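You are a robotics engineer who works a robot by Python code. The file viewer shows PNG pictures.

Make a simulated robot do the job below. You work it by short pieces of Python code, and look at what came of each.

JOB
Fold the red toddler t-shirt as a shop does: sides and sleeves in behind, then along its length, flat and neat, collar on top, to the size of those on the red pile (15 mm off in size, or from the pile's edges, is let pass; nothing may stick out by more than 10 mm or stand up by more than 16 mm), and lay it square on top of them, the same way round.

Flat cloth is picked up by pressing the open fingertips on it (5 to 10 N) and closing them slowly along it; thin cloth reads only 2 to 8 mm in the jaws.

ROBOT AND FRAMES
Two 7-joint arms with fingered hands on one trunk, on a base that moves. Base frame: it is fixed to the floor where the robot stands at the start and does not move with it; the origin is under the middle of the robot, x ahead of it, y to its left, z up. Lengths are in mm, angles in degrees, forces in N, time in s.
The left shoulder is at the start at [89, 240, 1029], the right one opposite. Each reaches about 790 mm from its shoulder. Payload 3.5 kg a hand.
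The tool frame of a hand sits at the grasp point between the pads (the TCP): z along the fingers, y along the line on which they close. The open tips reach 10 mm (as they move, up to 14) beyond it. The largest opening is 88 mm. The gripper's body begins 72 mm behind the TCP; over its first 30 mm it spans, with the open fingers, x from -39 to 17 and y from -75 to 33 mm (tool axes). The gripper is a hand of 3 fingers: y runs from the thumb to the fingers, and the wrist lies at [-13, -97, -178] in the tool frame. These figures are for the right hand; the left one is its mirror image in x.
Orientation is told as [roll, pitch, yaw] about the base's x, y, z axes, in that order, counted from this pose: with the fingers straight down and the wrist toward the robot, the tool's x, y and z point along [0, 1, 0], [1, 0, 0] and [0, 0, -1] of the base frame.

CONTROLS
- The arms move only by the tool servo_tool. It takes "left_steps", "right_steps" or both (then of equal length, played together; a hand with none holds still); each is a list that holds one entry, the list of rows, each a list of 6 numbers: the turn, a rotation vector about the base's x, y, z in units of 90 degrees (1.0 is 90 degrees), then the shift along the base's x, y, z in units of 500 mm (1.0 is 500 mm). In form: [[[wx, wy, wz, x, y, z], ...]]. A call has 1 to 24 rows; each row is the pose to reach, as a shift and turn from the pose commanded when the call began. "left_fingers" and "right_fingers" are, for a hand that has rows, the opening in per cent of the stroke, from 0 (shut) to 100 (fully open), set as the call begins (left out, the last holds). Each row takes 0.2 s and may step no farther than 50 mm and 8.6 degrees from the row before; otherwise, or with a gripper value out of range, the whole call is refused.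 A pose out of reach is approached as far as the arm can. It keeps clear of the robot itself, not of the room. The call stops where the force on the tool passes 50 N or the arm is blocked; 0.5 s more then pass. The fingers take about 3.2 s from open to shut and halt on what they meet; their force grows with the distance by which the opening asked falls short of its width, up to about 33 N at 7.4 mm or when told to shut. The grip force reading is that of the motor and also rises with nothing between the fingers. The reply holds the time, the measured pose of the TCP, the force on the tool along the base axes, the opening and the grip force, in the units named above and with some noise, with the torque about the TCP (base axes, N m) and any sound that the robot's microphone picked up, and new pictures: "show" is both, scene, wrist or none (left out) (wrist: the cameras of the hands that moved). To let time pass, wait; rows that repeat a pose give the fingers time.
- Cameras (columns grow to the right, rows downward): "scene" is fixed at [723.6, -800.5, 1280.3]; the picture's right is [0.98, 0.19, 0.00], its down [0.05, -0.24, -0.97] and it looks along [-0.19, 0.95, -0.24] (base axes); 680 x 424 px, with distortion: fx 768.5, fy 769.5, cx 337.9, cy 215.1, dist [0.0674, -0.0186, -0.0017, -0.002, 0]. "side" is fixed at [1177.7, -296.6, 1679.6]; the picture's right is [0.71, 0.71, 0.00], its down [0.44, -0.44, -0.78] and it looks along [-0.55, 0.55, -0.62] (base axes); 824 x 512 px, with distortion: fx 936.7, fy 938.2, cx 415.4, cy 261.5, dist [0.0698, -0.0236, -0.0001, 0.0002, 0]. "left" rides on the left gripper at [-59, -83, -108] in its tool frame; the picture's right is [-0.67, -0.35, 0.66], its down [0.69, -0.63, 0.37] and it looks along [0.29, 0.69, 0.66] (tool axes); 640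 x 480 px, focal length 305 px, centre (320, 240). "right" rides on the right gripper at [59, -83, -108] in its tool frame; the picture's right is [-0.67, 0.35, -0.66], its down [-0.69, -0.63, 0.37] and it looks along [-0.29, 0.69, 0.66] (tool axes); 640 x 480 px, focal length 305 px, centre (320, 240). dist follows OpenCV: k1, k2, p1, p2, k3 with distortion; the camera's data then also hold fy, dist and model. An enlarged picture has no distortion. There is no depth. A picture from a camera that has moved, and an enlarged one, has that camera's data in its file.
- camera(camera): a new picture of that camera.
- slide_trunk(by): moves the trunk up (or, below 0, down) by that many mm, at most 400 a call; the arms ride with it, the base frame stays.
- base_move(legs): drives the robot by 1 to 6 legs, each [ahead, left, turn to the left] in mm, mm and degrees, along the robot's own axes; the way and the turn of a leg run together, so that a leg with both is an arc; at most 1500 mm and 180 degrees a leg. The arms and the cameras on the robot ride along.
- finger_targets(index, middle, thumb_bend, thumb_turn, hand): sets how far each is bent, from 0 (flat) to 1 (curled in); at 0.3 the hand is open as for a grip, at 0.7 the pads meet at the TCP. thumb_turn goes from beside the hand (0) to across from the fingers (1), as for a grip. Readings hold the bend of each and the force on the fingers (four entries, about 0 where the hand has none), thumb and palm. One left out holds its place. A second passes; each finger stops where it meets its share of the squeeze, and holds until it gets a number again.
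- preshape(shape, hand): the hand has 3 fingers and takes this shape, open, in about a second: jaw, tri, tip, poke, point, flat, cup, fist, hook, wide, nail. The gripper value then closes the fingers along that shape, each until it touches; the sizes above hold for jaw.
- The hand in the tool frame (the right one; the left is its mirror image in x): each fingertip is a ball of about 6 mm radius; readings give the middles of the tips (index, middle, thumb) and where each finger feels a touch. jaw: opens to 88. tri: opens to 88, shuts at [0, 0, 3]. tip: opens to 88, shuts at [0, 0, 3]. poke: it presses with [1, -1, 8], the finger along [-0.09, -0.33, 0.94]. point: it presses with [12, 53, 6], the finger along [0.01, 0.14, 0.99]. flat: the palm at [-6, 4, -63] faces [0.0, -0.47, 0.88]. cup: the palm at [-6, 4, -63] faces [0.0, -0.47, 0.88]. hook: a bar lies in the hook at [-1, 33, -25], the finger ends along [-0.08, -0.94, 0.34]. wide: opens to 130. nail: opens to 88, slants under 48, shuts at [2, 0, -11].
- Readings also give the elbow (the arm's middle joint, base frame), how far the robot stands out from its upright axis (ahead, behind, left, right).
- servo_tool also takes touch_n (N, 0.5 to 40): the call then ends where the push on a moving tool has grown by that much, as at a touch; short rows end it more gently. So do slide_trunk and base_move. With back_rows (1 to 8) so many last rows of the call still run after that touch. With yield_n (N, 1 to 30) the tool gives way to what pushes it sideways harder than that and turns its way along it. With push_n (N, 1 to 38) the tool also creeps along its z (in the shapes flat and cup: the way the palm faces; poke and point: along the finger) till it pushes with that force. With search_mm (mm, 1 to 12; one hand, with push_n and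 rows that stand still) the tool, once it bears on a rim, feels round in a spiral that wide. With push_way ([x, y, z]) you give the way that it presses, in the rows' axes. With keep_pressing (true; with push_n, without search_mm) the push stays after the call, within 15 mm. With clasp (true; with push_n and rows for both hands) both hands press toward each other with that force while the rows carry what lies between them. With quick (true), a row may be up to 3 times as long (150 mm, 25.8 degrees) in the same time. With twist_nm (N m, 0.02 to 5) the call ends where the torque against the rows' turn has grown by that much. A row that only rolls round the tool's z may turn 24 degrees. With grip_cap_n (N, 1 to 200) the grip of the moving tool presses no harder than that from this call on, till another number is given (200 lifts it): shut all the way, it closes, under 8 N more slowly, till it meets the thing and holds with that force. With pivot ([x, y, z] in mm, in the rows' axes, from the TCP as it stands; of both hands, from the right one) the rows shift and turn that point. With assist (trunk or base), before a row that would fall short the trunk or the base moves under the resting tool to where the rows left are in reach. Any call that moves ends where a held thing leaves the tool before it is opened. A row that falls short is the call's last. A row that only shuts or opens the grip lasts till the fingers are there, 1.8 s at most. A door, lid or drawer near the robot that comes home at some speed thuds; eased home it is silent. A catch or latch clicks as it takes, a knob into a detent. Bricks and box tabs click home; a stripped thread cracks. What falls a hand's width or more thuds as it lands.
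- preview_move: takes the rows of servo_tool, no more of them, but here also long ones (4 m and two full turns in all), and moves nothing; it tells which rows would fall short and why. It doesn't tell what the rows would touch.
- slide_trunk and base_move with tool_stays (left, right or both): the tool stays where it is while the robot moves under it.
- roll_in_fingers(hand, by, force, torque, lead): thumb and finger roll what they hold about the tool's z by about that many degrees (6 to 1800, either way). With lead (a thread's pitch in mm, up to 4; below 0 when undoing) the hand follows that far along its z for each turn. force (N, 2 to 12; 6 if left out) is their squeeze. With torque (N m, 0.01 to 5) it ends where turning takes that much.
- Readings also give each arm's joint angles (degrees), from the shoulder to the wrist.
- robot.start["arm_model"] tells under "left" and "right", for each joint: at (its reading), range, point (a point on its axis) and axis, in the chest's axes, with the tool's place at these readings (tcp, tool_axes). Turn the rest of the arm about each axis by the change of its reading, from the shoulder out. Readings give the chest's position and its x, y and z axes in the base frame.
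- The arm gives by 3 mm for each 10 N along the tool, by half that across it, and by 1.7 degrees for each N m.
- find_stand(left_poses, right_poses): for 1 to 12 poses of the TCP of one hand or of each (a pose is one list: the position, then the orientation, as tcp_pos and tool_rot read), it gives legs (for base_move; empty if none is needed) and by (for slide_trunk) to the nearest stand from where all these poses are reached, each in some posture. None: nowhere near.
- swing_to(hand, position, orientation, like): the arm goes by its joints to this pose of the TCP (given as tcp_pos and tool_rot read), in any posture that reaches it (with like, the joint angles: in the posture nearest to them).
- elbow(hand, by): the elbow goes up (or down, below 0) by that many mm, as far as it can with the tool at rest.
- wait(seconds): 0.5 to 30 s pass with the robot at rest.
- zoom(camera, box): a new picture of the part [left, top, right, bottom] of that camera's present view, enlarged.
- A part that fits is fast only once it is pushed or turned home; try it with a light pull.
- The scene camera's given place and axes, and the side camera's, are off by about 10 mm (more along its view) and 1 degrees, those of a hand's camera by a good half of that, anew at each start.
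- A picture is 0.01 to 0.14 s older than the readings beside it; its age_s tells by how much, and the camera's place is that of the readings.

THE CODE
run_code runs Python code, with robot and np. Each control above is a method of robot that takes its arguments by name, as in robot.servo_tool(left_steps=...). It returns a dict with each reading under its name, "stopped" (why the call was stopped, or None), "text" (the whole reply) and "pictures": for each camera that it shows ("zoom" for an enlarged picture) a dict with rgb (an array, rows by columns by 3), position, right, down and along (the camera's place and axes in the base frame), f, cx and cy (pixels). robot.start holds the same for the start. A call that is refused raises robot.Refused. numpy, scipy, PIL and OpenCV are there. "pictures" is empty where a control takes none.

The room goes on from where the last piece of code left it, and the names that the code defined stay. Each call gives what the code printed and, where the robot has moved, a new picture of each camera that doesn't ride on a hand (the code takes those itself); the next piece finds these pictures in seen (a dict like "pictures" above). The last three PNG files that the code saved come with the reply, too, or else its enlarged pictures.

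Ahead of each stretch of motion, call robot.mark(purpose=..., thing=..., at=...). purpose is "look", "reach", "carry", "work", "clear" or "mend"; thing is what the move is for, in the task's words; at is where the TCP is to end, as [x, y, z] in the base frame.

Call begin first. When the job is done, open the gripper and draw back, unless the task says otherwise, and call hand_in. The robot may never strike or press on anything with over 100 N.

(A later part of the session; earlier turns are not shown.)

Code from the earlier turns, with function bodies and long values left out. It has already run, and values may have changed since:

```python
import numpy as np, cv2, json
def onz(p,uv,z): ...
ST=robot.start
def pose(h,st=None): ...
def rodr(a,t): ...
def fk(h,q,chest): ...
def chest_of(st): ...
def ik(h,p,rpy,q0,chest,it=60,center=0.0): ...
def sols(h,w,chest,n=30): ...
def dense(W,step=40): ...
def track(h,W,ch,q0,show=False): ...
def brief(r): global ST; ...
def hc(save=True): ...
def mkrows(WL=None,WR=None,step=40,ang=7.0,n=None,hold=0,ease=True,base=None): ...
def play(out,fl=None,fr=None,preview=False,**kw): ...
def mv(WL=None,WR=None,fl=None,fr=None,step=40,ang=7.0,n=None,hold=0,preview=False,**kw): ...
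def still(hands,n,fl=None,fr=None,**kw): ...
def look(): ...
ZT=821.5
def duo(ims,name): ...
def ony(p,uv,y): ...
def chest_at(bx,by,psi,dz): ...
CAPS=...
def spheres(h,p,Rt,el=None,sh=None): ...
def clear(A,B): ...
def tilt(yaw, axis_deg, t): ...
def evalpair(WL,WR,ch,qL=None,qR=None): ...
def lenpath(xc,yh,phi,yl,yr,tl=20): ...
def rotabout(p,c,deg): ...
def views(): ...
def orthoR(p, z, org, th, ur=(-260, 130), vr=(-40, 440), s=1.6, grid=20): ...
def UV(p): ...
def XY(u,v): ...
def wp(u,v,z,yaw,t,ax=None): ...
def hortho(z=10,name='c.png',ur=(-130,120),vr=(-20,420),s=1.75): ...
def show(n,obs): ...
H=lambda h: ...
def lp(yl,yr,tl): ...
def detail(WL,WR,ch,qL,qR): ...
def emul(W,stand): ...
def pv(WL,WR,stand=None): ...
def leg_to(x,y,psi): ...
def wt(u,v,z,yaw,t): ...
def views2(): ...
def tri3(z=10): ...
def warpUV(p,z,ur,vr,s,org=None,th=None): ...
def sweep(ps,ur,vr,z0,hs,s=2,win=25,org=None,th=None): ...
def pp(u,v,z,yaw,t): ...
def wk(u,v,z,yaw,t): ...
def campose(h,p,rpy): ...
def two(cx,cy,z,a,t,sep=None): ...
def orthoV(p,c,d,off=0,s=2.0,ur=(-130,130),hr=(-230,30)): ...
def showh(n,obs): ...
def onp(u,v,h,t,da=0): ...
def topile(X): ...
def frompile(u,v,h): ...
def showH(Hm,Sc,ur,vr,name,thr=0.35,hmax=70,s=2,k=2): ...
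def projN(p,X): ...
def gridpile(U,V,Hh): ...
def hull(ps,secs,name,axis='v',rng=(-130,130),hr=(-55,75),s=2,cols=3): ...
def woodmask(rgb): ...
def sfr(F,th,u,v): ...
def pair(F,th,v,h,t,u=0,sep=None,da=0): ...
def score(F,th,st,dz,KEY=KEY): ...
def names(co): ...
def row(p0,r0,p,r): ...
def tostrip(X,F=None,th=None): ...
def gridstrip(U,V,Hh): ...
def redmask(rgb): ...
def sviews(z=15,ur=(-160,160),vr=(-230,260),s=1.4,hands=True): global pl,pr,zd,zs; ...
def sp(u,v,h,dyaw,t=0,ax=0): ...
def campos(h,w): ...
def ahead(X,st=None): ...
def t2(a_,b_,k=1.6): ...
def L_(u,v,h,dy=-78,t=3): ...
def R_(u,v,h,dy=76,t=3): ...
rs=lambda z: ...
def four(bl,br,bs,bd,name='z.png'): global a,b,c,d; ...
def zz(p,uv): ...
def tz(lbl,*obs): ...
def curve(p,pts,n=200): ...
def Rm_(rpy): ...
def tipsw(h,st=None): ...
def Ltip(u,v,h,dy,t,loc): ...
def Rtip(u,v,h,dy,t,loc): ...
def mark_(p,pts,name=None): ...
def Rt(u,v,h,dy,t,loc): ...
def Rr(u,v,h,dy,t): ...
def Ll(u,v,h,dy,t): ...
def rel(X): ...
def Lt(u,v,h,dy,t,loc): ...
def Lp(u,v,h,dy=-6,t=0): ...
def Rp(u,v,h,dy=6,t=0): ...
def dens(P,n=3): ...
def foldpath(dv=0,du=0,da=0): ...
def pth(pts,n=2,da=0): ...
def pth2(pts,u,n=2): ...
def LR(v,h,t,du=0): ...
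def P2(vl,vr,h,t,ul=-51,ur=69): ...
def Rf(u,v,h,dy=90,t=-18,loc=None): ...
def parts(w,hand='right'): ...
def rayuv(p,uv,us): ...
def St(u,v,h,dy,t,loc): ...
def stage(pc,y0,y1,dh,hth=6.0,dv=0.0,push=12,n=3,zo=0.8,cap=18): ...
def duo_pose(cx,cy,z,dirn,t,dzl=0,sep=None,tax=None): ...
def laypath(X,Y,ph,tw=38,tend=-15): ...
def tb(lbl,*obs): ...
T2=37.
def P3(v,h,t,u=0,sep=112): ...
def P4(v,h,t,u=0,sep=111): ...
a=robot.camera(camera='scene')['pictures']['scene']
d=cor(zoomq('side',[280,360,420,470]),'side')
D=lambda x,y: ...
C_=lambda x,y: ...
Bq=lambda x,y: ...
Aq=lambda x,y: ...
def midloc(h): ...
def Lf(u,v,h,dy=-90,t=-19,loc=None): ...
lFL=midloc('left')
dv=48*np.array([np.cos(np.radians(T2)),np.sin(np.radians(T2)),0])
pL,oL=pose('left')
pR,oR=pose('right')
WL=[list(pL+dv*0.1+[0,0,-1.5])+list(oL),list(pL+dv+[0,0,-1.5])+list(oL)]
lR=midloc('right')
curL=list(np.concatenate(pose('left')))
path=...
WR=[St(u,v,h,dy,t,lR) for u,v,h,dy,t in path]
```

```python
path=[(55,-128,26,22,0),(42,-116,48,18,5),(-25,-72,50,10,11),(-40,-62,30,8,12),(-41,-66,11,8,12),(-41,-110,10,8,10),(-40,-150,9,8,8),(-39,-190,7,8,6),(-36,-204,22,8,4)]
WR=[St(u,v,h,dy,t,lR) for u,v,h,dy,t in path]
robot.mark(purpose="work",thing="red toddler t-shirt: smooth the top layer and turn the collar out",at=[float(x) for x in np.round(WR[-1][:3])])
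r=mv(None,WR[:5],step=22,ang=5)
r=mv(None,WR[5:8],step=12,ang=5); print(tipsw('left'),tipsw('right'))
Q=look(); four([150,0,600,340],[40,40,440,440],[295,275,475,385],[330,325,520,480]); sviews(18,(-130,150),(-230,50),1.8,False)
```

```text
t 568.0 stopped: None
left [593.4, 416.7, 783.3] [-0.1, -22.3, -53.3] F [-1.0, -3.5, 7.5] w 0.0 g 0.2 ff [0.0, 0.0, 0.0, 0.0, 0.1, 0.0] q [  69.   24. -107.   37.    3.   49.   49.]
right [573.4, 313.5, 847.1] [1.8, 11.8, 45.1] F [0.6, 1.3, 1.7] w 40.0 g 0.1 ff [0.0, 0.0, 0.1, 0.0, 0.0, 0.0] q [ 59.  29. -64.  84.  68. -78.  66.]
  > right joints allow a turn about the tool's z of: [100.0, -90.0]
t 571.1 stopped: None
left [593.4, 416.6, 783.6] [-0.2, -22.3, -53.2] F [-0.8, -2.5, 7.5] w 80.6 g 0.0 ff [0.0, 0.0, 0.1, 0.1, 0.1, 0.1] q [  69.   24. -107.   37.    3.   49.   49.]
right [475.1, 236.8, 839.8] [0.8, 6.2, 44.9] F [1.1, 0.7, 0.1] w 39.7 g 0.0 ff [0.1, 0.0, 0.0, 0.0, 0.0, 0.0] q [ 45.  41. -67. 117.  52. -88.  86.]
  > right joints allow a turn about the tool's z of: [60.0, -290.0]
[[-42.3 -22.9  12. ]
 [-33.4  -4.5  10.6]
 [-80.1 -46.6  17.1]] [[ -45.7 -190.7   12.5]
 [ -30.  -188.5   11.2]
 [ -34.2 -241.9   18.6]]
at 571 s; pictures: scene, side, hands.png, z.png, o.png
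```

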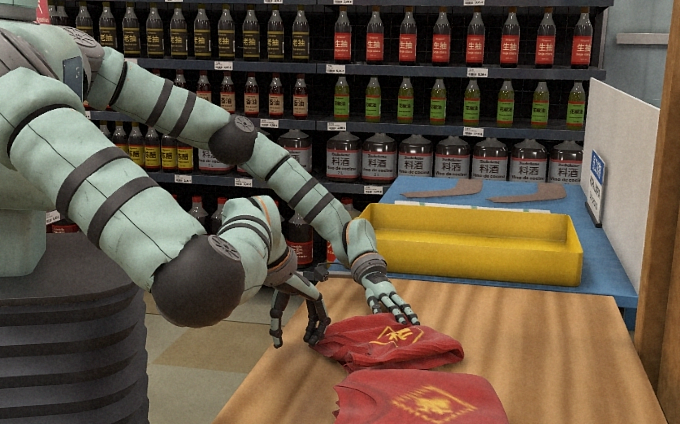

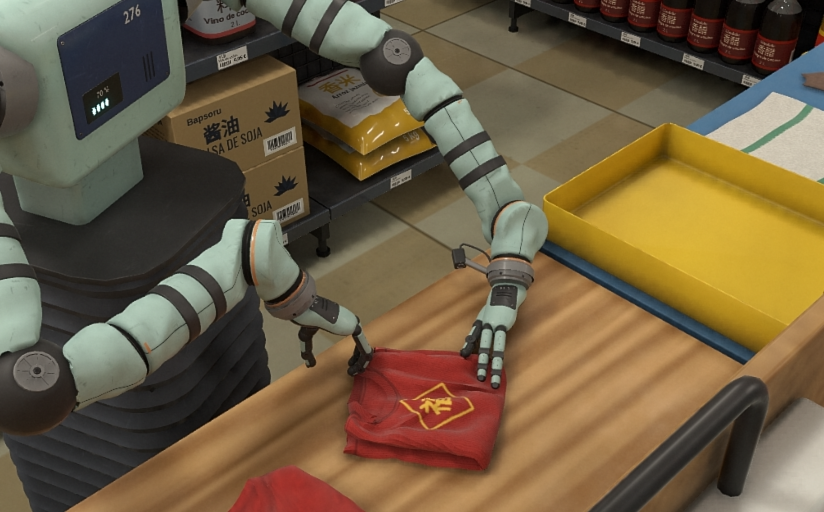

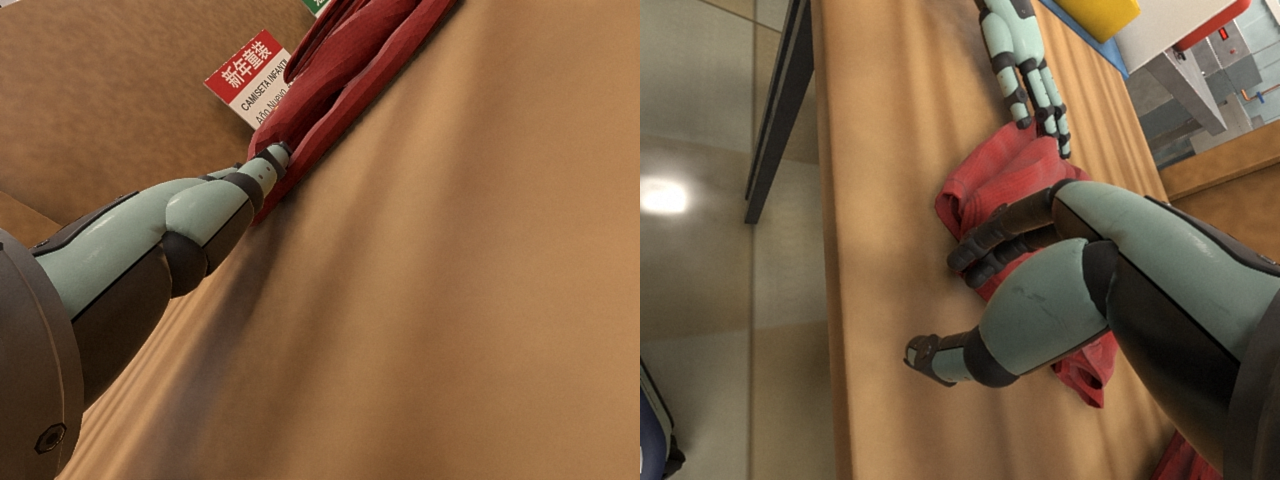

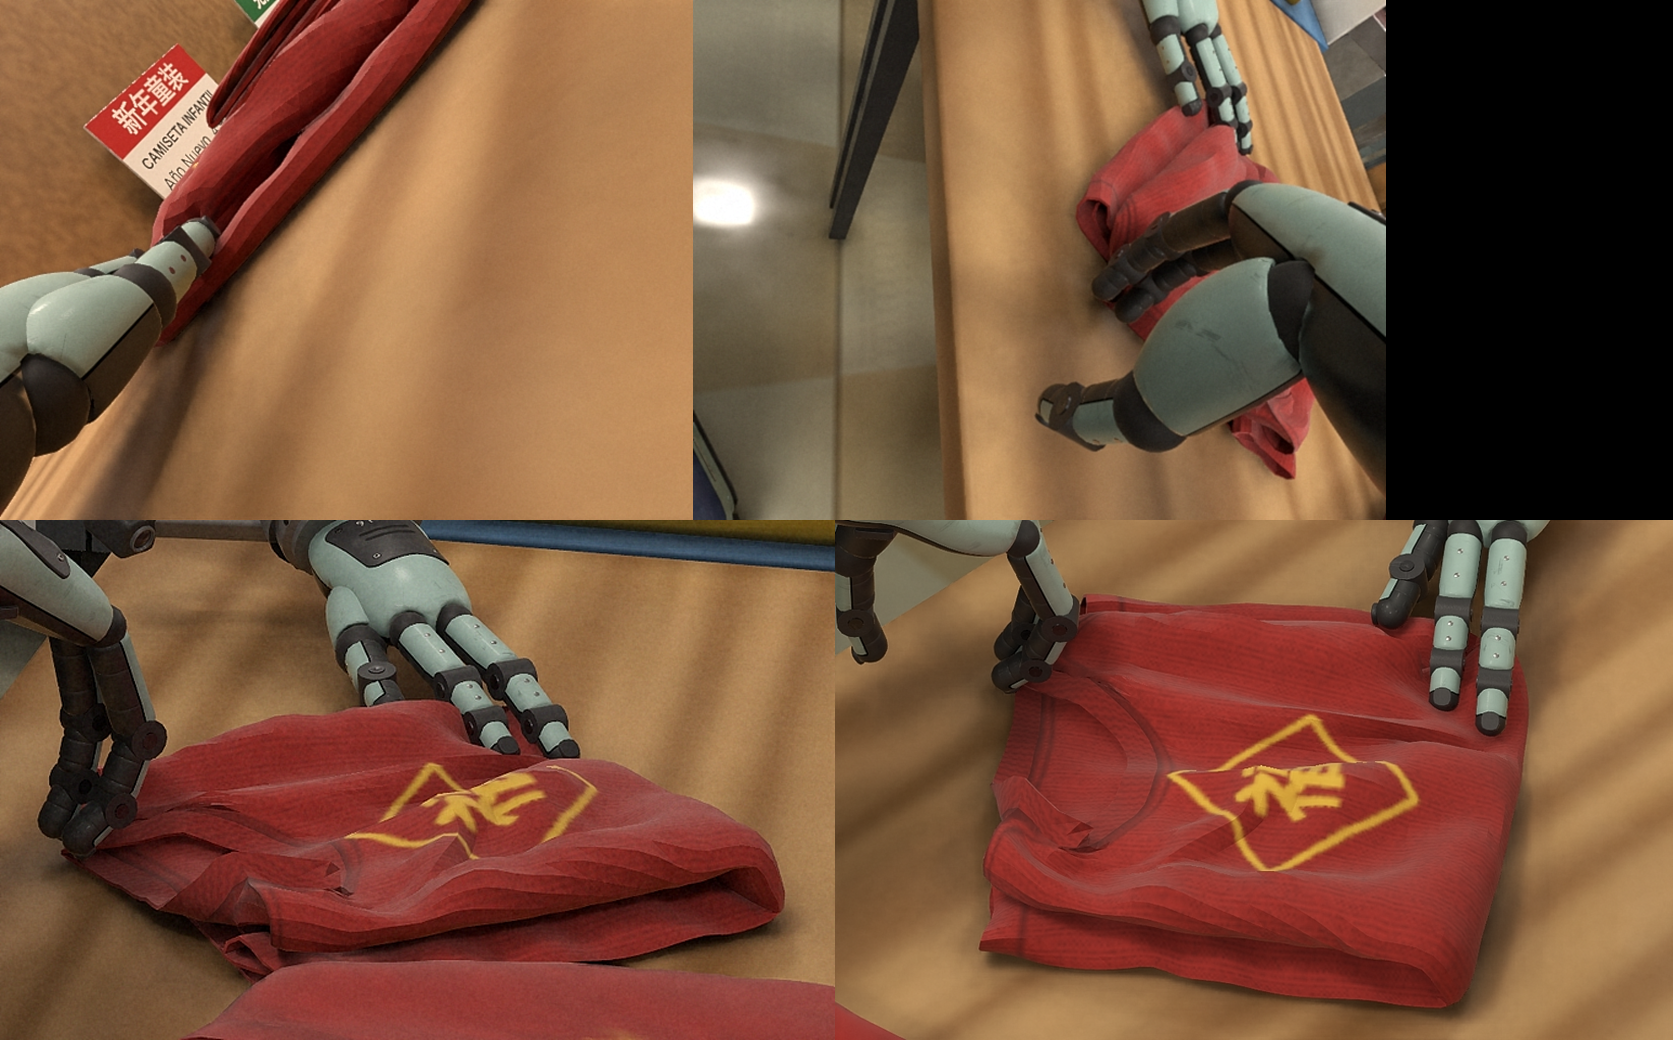

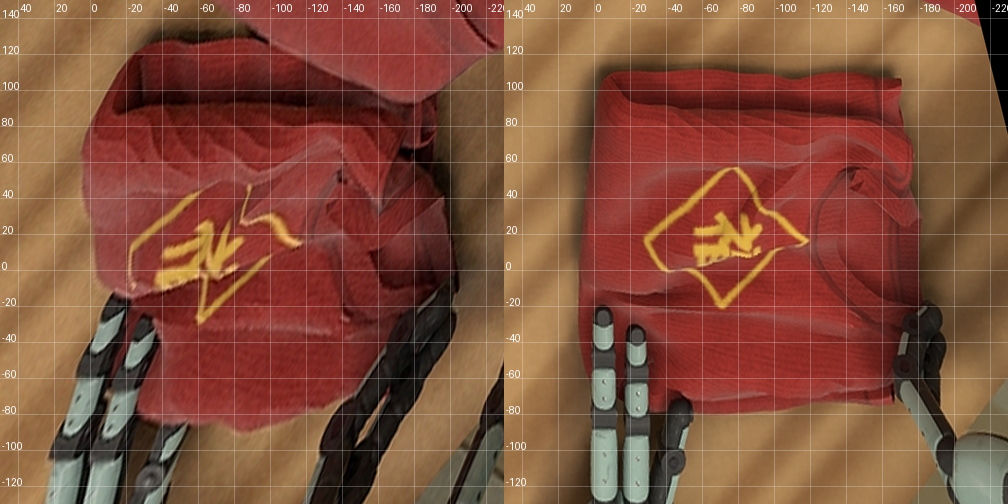

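```python
tz('R neck tip',C_(340,868),D(1092,828))
tz('R neck tip2',C_(345,893),D(1085,848))
tz('R shoulder top',C_(245,885),D(1000,822))
tz('R shoulder corner',C_(272,948),D(985,872))
lR=midloc('right')
path=[(-36,-196,24,9,6),(5,-160,48,17,10),(36,-120,34,24,12),(39,-123,9,25,12),(54,-156,8,25,10),(68,-190,7,25,7)]
WR=[St(u,v,h,dy,t,lR) for u,v,h,dy,t in path]
print(evalpair([curL]*len(WR),WR,chest_of(ST),ST['left_joint angles'],ST['right_joint angles']))
robot.mark(purpose="work",thing="red toddler t-shirt: turn the right neck point out",at=[float(x) for x in np.round(WR[-1][:3])])
r=mv(None,WR[:4],step=22,ang=5)
r=mv(None,WR[4:],step=10,ang=5); print(tipsw('left'),tipsw('right'))
Q=look(); four([150,0,600,340],[40,40,440,440],[295,275,475,385],[330,325,520,480]); sviews(18,(-130,150),(-230,50),1.8,False)
```

```text
R neck tip [  53.3 -140.    25.9] [0.0, 0.0]
R neck tip2 [  58.7 -141.6   20.5] [0.5, 0.5]
R shoulder top [  55.  -173.1   26.6] [0.5, 0.5]
R shoulder corner [  72.  -174.5   15.5] [2.1, 2.1]
(0, 24, 131)
t 573.4 stopped: None
left [593.5, 416.8, 783.3] [-0.1, -22.3, -53.3] F [-0.8, -2.4, 6.9] w 80.6 g 0.1 ff [0.1, 0.0, 0.0, 0.0, 0.0, 0.0] q [  69.   24. -107.   37.    3.   49.   49.]
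right [580.9, 211.4, 845.4] [5.1, 10.5, 62.6] F [1.4, 1.4, 0.7] w 39.7 g 0.1 ff [0.1, 0.0, 0.0, 0.1, 0.0, 0.0] q [ 52.  48. -62.  96.  79. -64.  36.]
  > right joints allow a turn about the tool's z of: [90.0, -100.0]
t 575.7 stopped: None
left [593.6, 416.6, 783.3] [-0.2, -22.3, -53.2] F [-0.5, -2.5, 7.0] w 80.6 g 0.0 ff [0.0, 0.0, 0.0, 0.0, 0.0, 0.0] q [  69.   24. -107.   37.    3.   49.   49.]
right [544.0, 145.9, 841.2] [3.1, 6.5, 62.2] F [0.3, 2.1, 0.6] w 39.4 g 0.0 ff [0.0, 0.0, 0.0, 0.0, 0.0, 0.0] q [ 41.  60. -60. 112.  68. -58.  39.]
  > right joints allow a turn about the tool's z of: [90.0, -260.0]
[[-42.8 -22.1  12.5]
 [-33.   -3.2  11.5]
 [-80.  -46.5  16.8]] [[  61.4 -194.1   14. ]
 [  74.5 -188.2   11.1]
 [  87.6 -239.6   20.2]]
at 576 s; pictures: scene, side, hands.png, z.png, o.png
```

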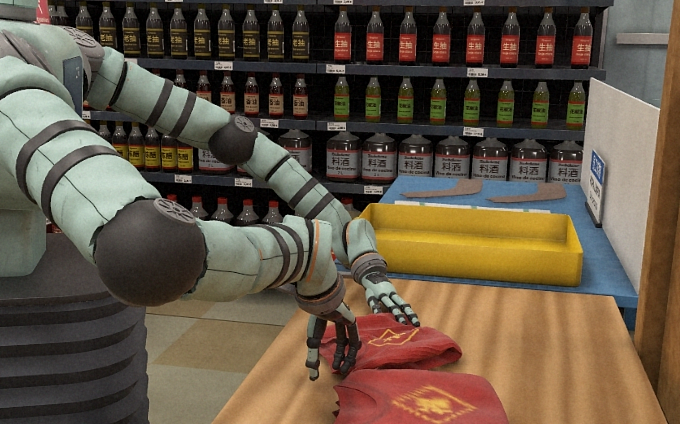

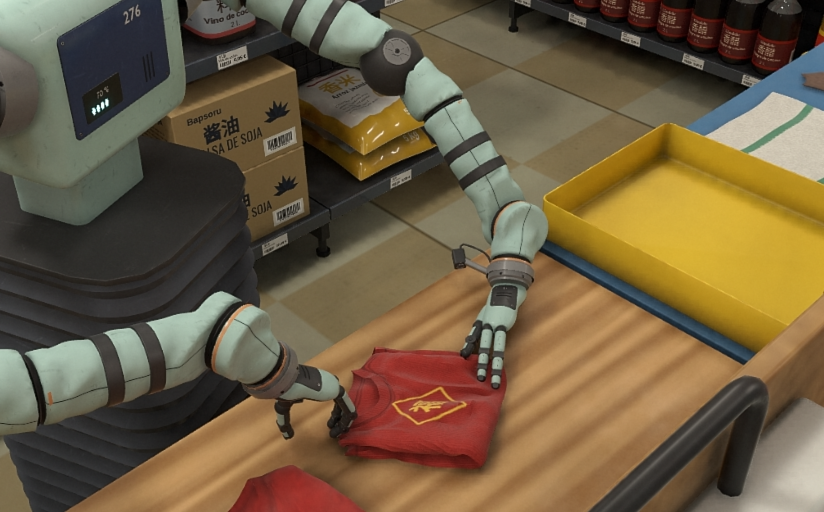

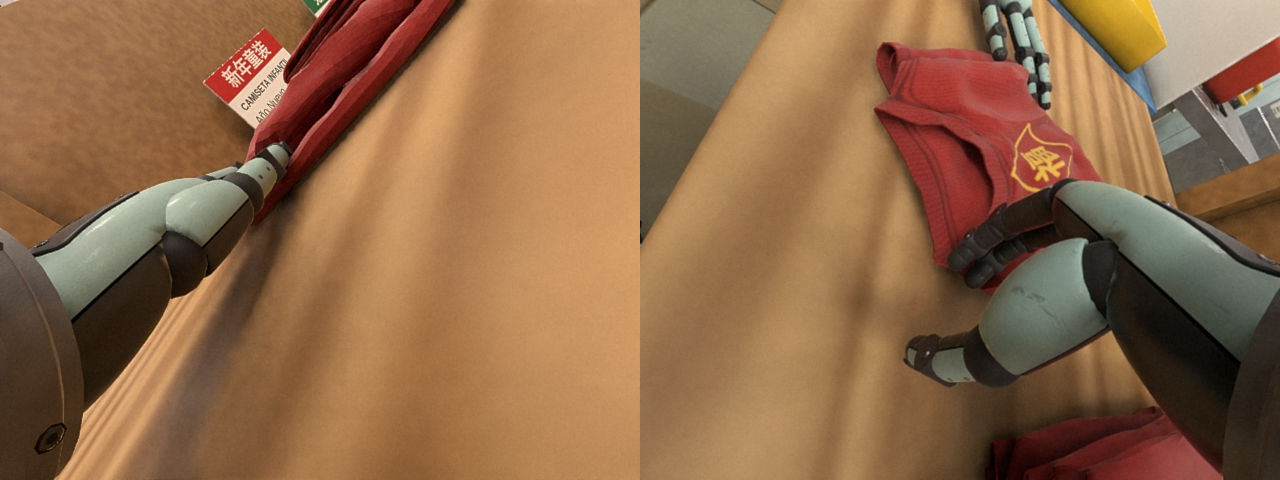

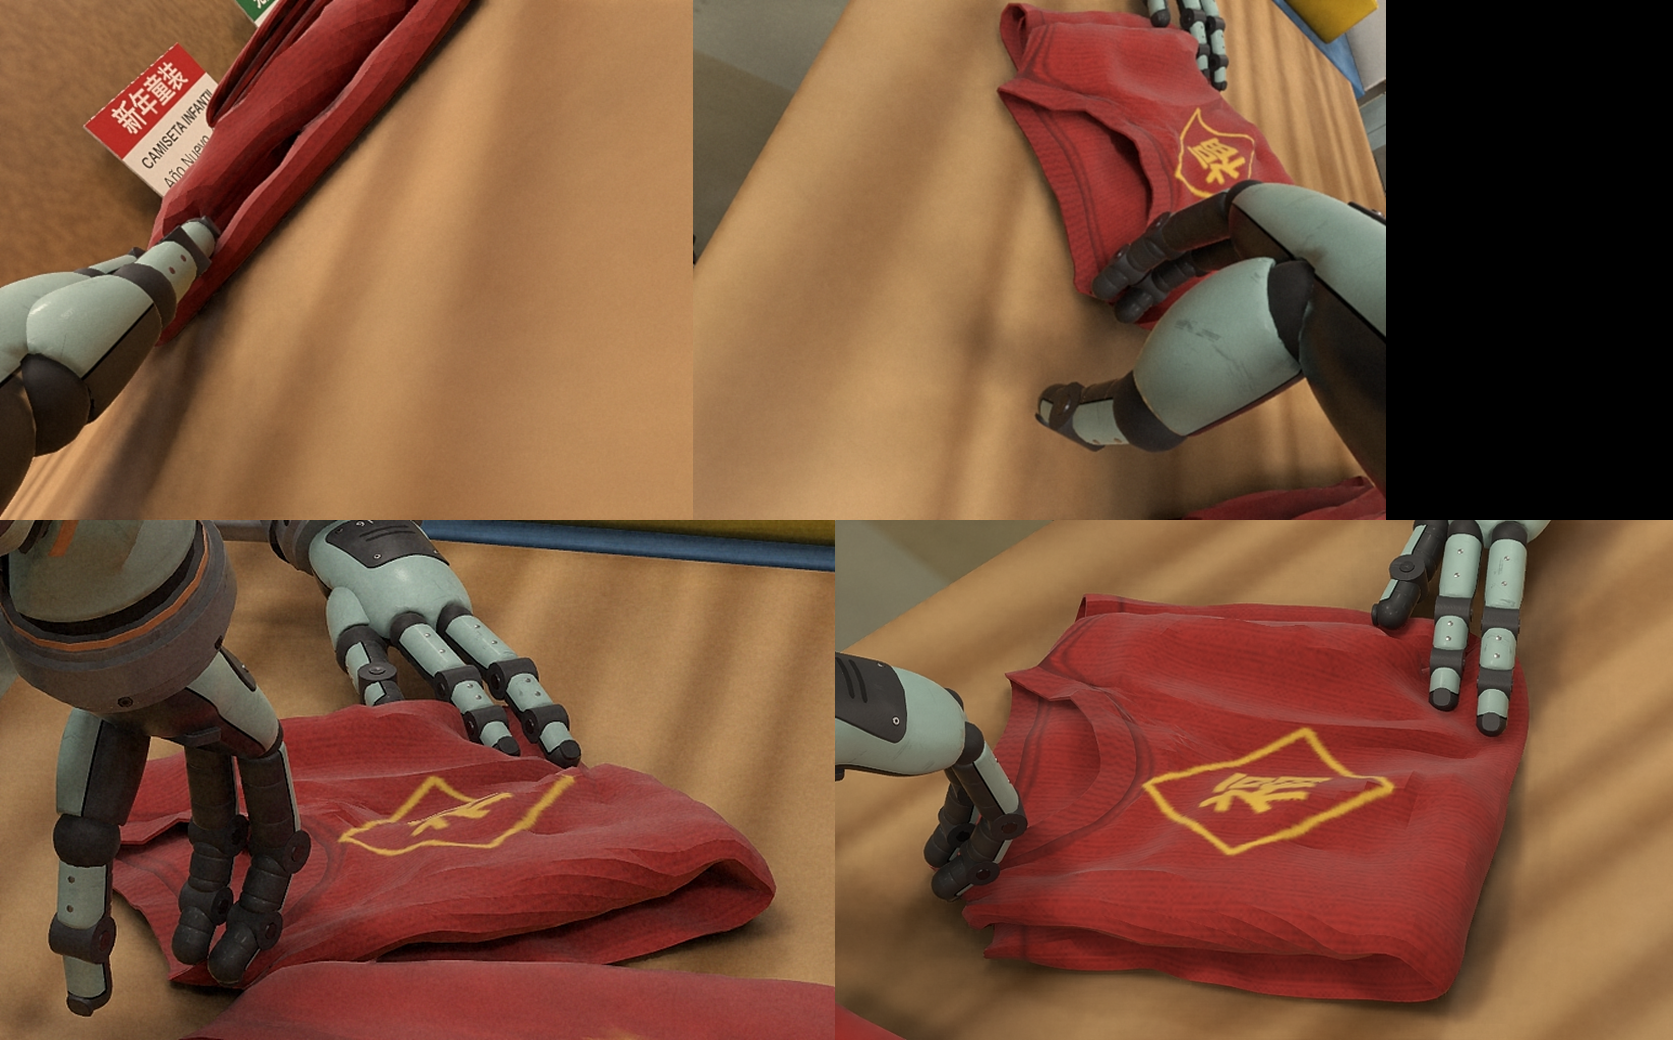

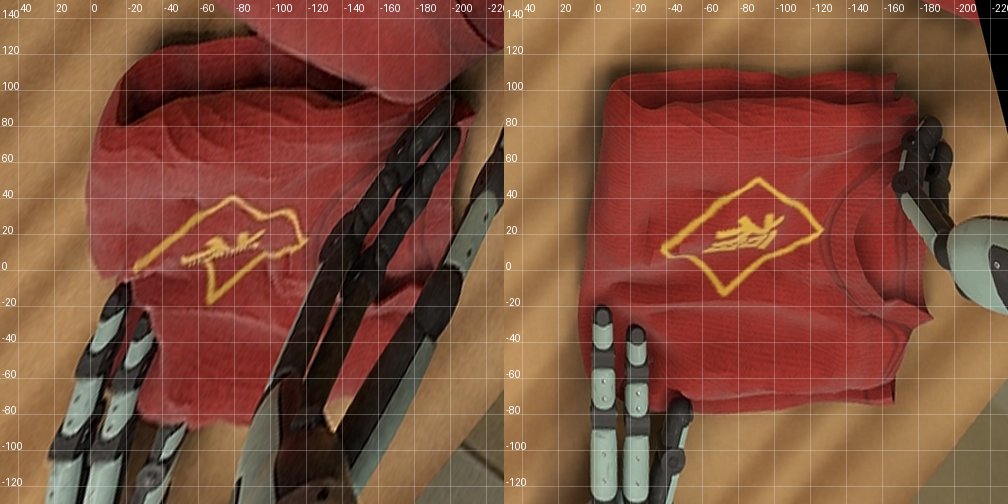

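```python
lFL=midloc('left'); lR=midloc('right')
WL=[Lf(-42,-13,30,-90,-21),Lf(-55,-16,62,-86,-19)]
WR=[St(70,-194,26,24,3,lR),St(70,-190,62,23,-4,lR)]
robot.mark(purpose="clear",thing="red toddler t-shirt: lift off the smoothed packet",at=[float(x) for x in np.round(WR[-1][:3])])
r=mv(WL,WR,step=16,ang=5); print(tipsw('left'),tipsw('right'))
Q=look(); four([200,0,600,300],[60,40,440,420],[295,275,475,385],[330,325,520,480]); sviews(18,(-130,150),(-230,50),1.8,False)
```

```text
t 577.9 stopped: None
left [574.6, 427.7, 840.2] [-0.1, -17.8, -48.8] F [0.4, -1.9, -0.6] w 0.0 g 0.0 ff [0.0, 0.0, 0.1, 0.0, 0.0, 0.1] q [  78.   39. -109.   67.    7.   27.   60.]
right [544.4, 145.9, 892.4] [-1.6, -3.8, 60.1] F [-0.5, 1.3, 0.0] w 39.4 g 0.1 ff [0.1, 0.0, 0.0, 0.0, 0.1, 0.0] q [ 36.  66. -53. 124.  55. -57.  48.]
  > left joints allow a turn about the tool's z of: [50.0, -150.0]
  > right joints allow a turn about the tool's z of: [110.0, -270.0]
[[-58.8 -25.2  64. ]
 [-53.3  -5.7  57.5]
 [-93.5 -52.4  71.2]] [[  62.3 -192.6   69.4]
 [  75.6 -186.6   67.7]
 [  87.  -239.2   66.5]]
at 578 s; pictures: scene, side, hands.png, z.png, o.png
```

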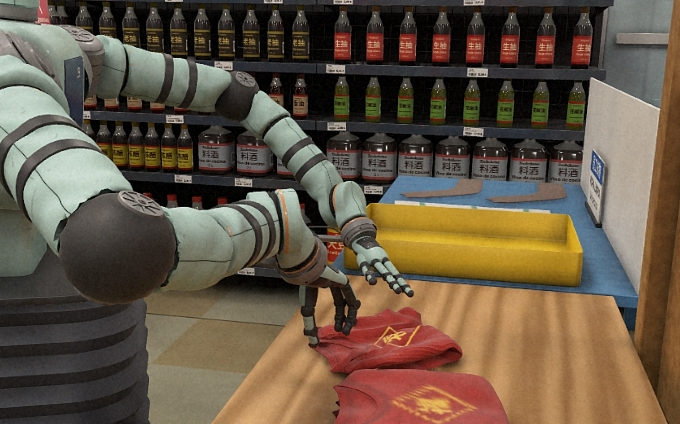

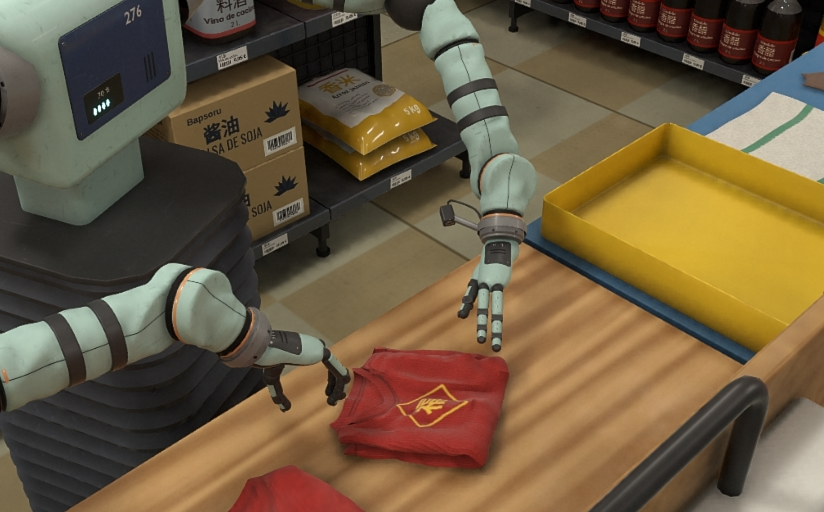

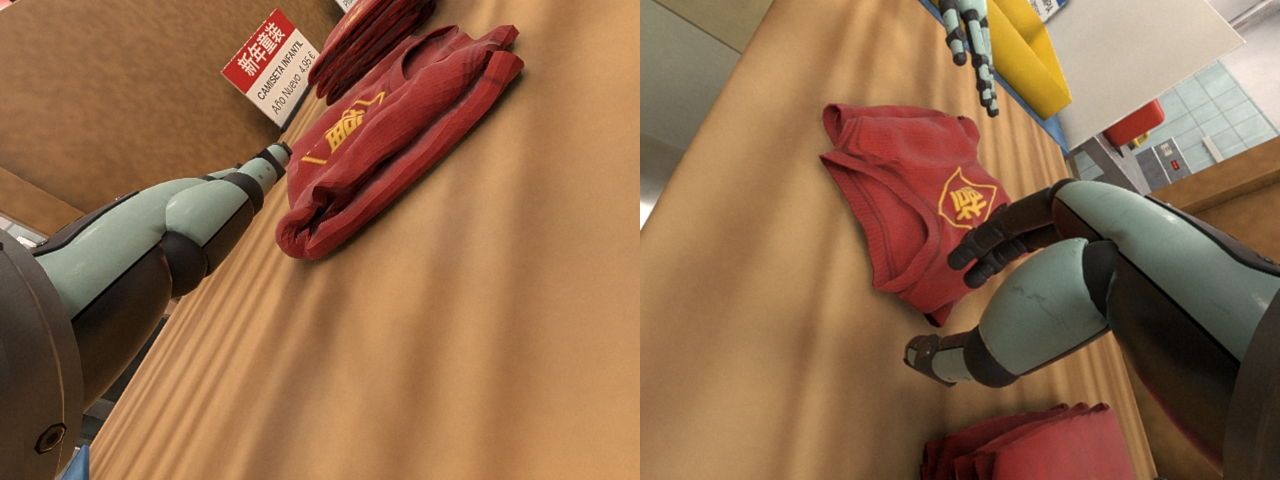

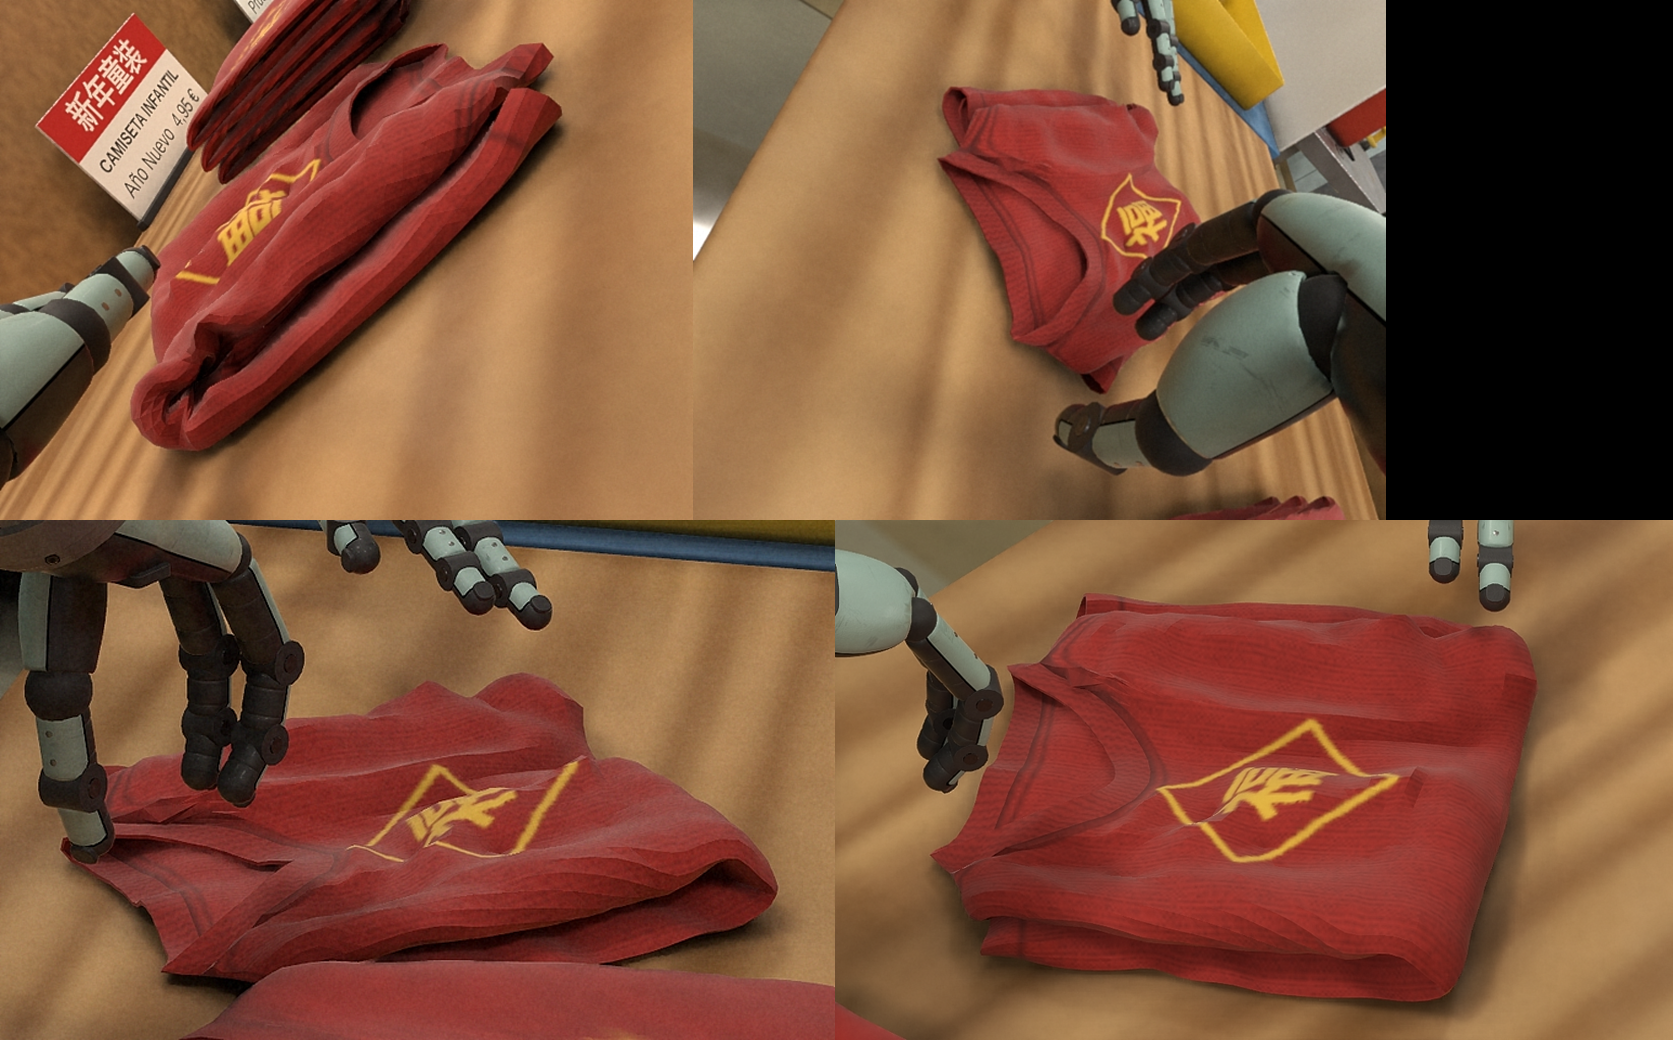

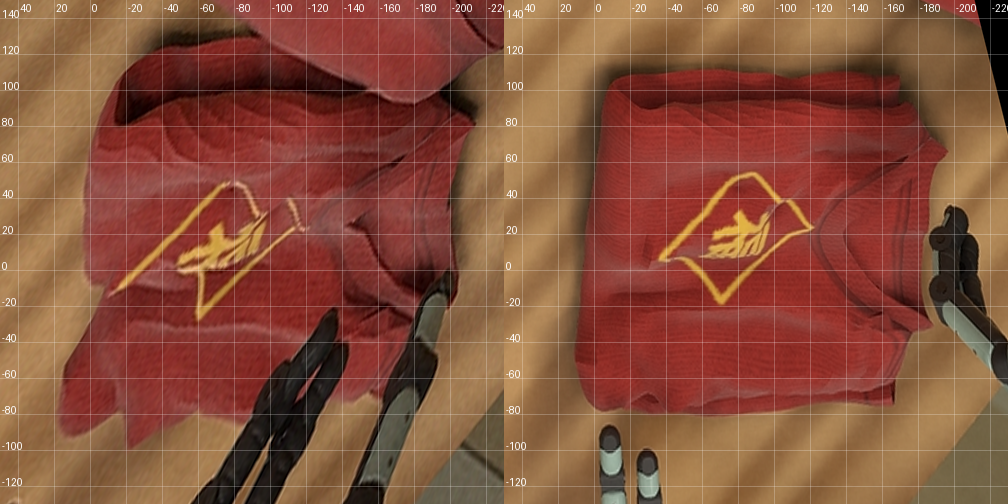

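```python
tz('L neck pt',D(1008,665),Aq(545,43),Bq(938,158))
tz('R neck pt',C_(162,970),D(931,856),Bq(1010,338))
tz('R shoulder corner',D(968,912),Bq(1085,378))
tz('R hem corner',D(981,952),Bq(1105,393))
tz('L hem corner top',D(1086,594),Aq(535,88),Bq(950,87))
tz('L hem corner side',Aq(560,110),Bq(942,100))
tz('L shoulder corner',D(1082,615),Aq(500,92),Bq(985,100))
tz('L fold top',C_(525,673),D(1500,628),Aq(140,385))
tz('L kink',C_(428,681),D(1410,617),Aq(200,322))
tz('print tip',C_(575,765),D(1397,777),Aq(178,272))
tz('print L',C_(436,767),D(1311,721),Bq(1131,175))
tz('print top',C_(348,848),D(1158,790),Aq(318,161))
tz('fold R',C_(776,890),D(1450,985))
tz('fold R top',C_(735,858),D(1410,953))
print('L edge',[tostrip(onz(*zz(a,uv),ZT+5)) for uv in [(195,450),(300,352),(400,270),(480,200),(555,122)]])
print('L edge z8',[tostrip(onz(*zz(a,uv),ZT+3)) for uv in [(195,450),(300,352),(400,270),(480,200),(555,122)]])
print('R edge',[tostrip(onz(*zz(d,(uv[0]-835,uv[1]-520)),ZT+4)) for uv in [(981,952),(1100,970),(1200,975),(1300,990),(1435,1000)]])
```

```text
L neck pt [ -40.6 -190.2    8.6] [0.1, 2.3, 2.2]
R neck pt [  52.6 -199.8    2.8] [0.7, 0.8, 0.5]
R shoulder corner [  86.8 -179.    12.6] [0.6, 0.6]
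R hem corner [ 100.5 -170.8   10. ] [0.6, 0.6]
L hem corner top [ -76.9 -166.7   15.7] [0.6, 2.9, 3.2]
L hem corner side [ -76.8 -168.5    5.9] [1.7, 1.7]
L shoulder corner [ -63.3 -162.1   20.4] [3.8, 2.1, 4.2]
L fold top [-58.7  -5.9  33.1] [1.6, 2.1, 1.3]
L kink [-61.  -41.9  34. ] [1.8, 3.4, 2.2]
print tip [ 21.1 -35.2  32.6] [1.8, 0.6, 1.3]
print L [ -9.6 -69.6  25.8] [1.1, 0.2, 1.0]
print top [  25.1 -120.2   18.7] [1.3, 0.8, 2.0]
fold R [95.4 -8.5 12. ] [0.3, 0.3]
fold R top [ 93.4 -22.8  24.1] [0.1, 0.1]
L edge [array([-77.7,  -7.2,   5. ]), array([-76.1, -63.6,   5. ]), array([ -80.5, -106.2,    5. ]), array([ -81.4, -135.9,    5. ]), array([ -76.8, -164.2,    5. ])]
L edge z8 [array([-74.1,  -5.4,   3. ]), array([-72.4, -63. ,   3. ]), array([ -77. , -106.4,    3. ]), array([ -77.9, -136.8,    3. ]), array([ -73.2, -165.8,    3. ])]
R edge [array([  96.1, -172.5,    4. ]), array([  98.3, -129.8,    4. ]), array([ 95.8, -95.1,   4. ]), array([ 97.6, -59.9,   4. ]), array([ 95.6, -13.5,   4. ])]
at 578 s; pictures: none, as the robot has not moved
```

```python
lL55=np.array([2.2,30.2,4.0]); lR61=np.array([-2.0,32.6,3.6])
preL=St(-41,-133,30,-27,-8,lL55); preR=St(65,-136,30,23,-8,lR61)
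WL1=[Lf(-58,-30,92,-80,-17),Lt(-72,-92,78,-56,-12,lL55)]
WL2=[St(-48,-128,52,-33,-8,lL55),preL]; WR2=[St(67,-146,50,23,-7,lR61),preR]
print(evalpair(WL1+WL2,[list(np.concatenate(pose('right')))]*2+WR2,chest_of(ST),ST['left_joint angles'],ST['right_joint angles']))
robot.mark(purpose="reach",thing="red toddler t-shirt: collar end of the folded packet, all layers",at=[float(x) for x in np.round(preR[:3])])
r=mv(WL1,None,step=30,ang=5.5)
r=robot.preshape(shape='jaw',hand='left'); brief(r)
r=mv(WL2,WR2,fl=55,fr=61,step=14,ang=4.5,hold=1); print(tipsw('left'),tipsw('right')); print(ST['left_fingertips'],ST['right_fingertips'])
Q=look(); four([230,40,570,440],[40,40,410,440],[295,275,475,385],[320,325,510,480]); sviews(12,(-130,150),(-240,30),1.8,True)
```

```text
(0, 20, 38)
t 580.1 stopped: None
left [522.5, 346.6, 903.7] [0.2, -12.0, -19.2] F [0.0, 0.0, 0.5] w 0.0 g 0.2 ff [0.1, 0.0, 0.0, 0.0, 0.1, 0.0] q [ 78.  46. -95. 110.  32. -46.  90.]
right [544.7, 145.5, 891.8] [-1.5, -3.8, 60.2] F [-0.4, 1.3, 0.1] w 39.4 g 0.0 ff [0.1, 0.0, 0.0, 0.1, 0.0, 0.0] q [ 36.  66. -53. 124.  55. -57.  48.]
  > left joints allow a turn about the tool's z of: [190.0, -110.0]
t 581.0 stopped: None
left [522.6, 346.9, 903.6] [0.2, -12.0, -19.2] F [0.0, 0.0, 0.5] w 81.6 g 0.0 ff [0.0, 0.0, 0.0, 0.0, 0.0, 0.0] q [ 78.  46. -95. 110.  32. -45.  90.]
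right [544.6, 145.5, 891.8] [-1.6, -3.8, 60.2] F [-0.4, 1.4, 0.3] w 39.4 g 0.1 ff [0.0, 0.0, 0.0, 0.1, 0.1, 0.0] q [ 36.  66. -53. 124.  55. -57.  48.]
t 583.4 stopped: None
left [508.5, 281.2, 856.7] [3.9, -7.1, 9.8] F [-0.5, 0.2, 1.1] w 48.6 g 0.1 ff [0.1, 0.0, 0.0, 0.0, 0.1, 0.0] q [ 72.  22. -91. 102.  49. -95. 125.]
right [581.5, 175.3, 856.9] [-3.2, -7.0, 59.9] F [-0.5, 0.9, 1.2] w 52.2 g 0.1 ff [0.0, 0.1, 0.0, 0.0, 0.1, 0.0] q [ 36.  57. -54. 112.  48. -51.  43.]
  > left joints allow a turn about the tool's z of: [160.0, -60.0]
  > right joints allow a turn about the tool's z of: [100.0, -260.0]
[[ -34.6 -137.6   36.2]
 [ -46.1 -130.9   36.4]
 [ -66.4 -188.9   28.8]] [[  58.9 -139.3   36.7]
 [  73.2 -132.6   35.7]
 [  88.8 -196.8   28.2]]
[[-5.0, 29.5, 2.3], [8.3, 30.3, 3.1], [-0.1, -31.1, 2.6]] [[5.2, 32.3, 2.4], [-10.5, 32.8, 4.3], [0.0, -32.9, 3.2]]
at 583 s; pictures: scene, side, hands.png, z.png, o.png
```

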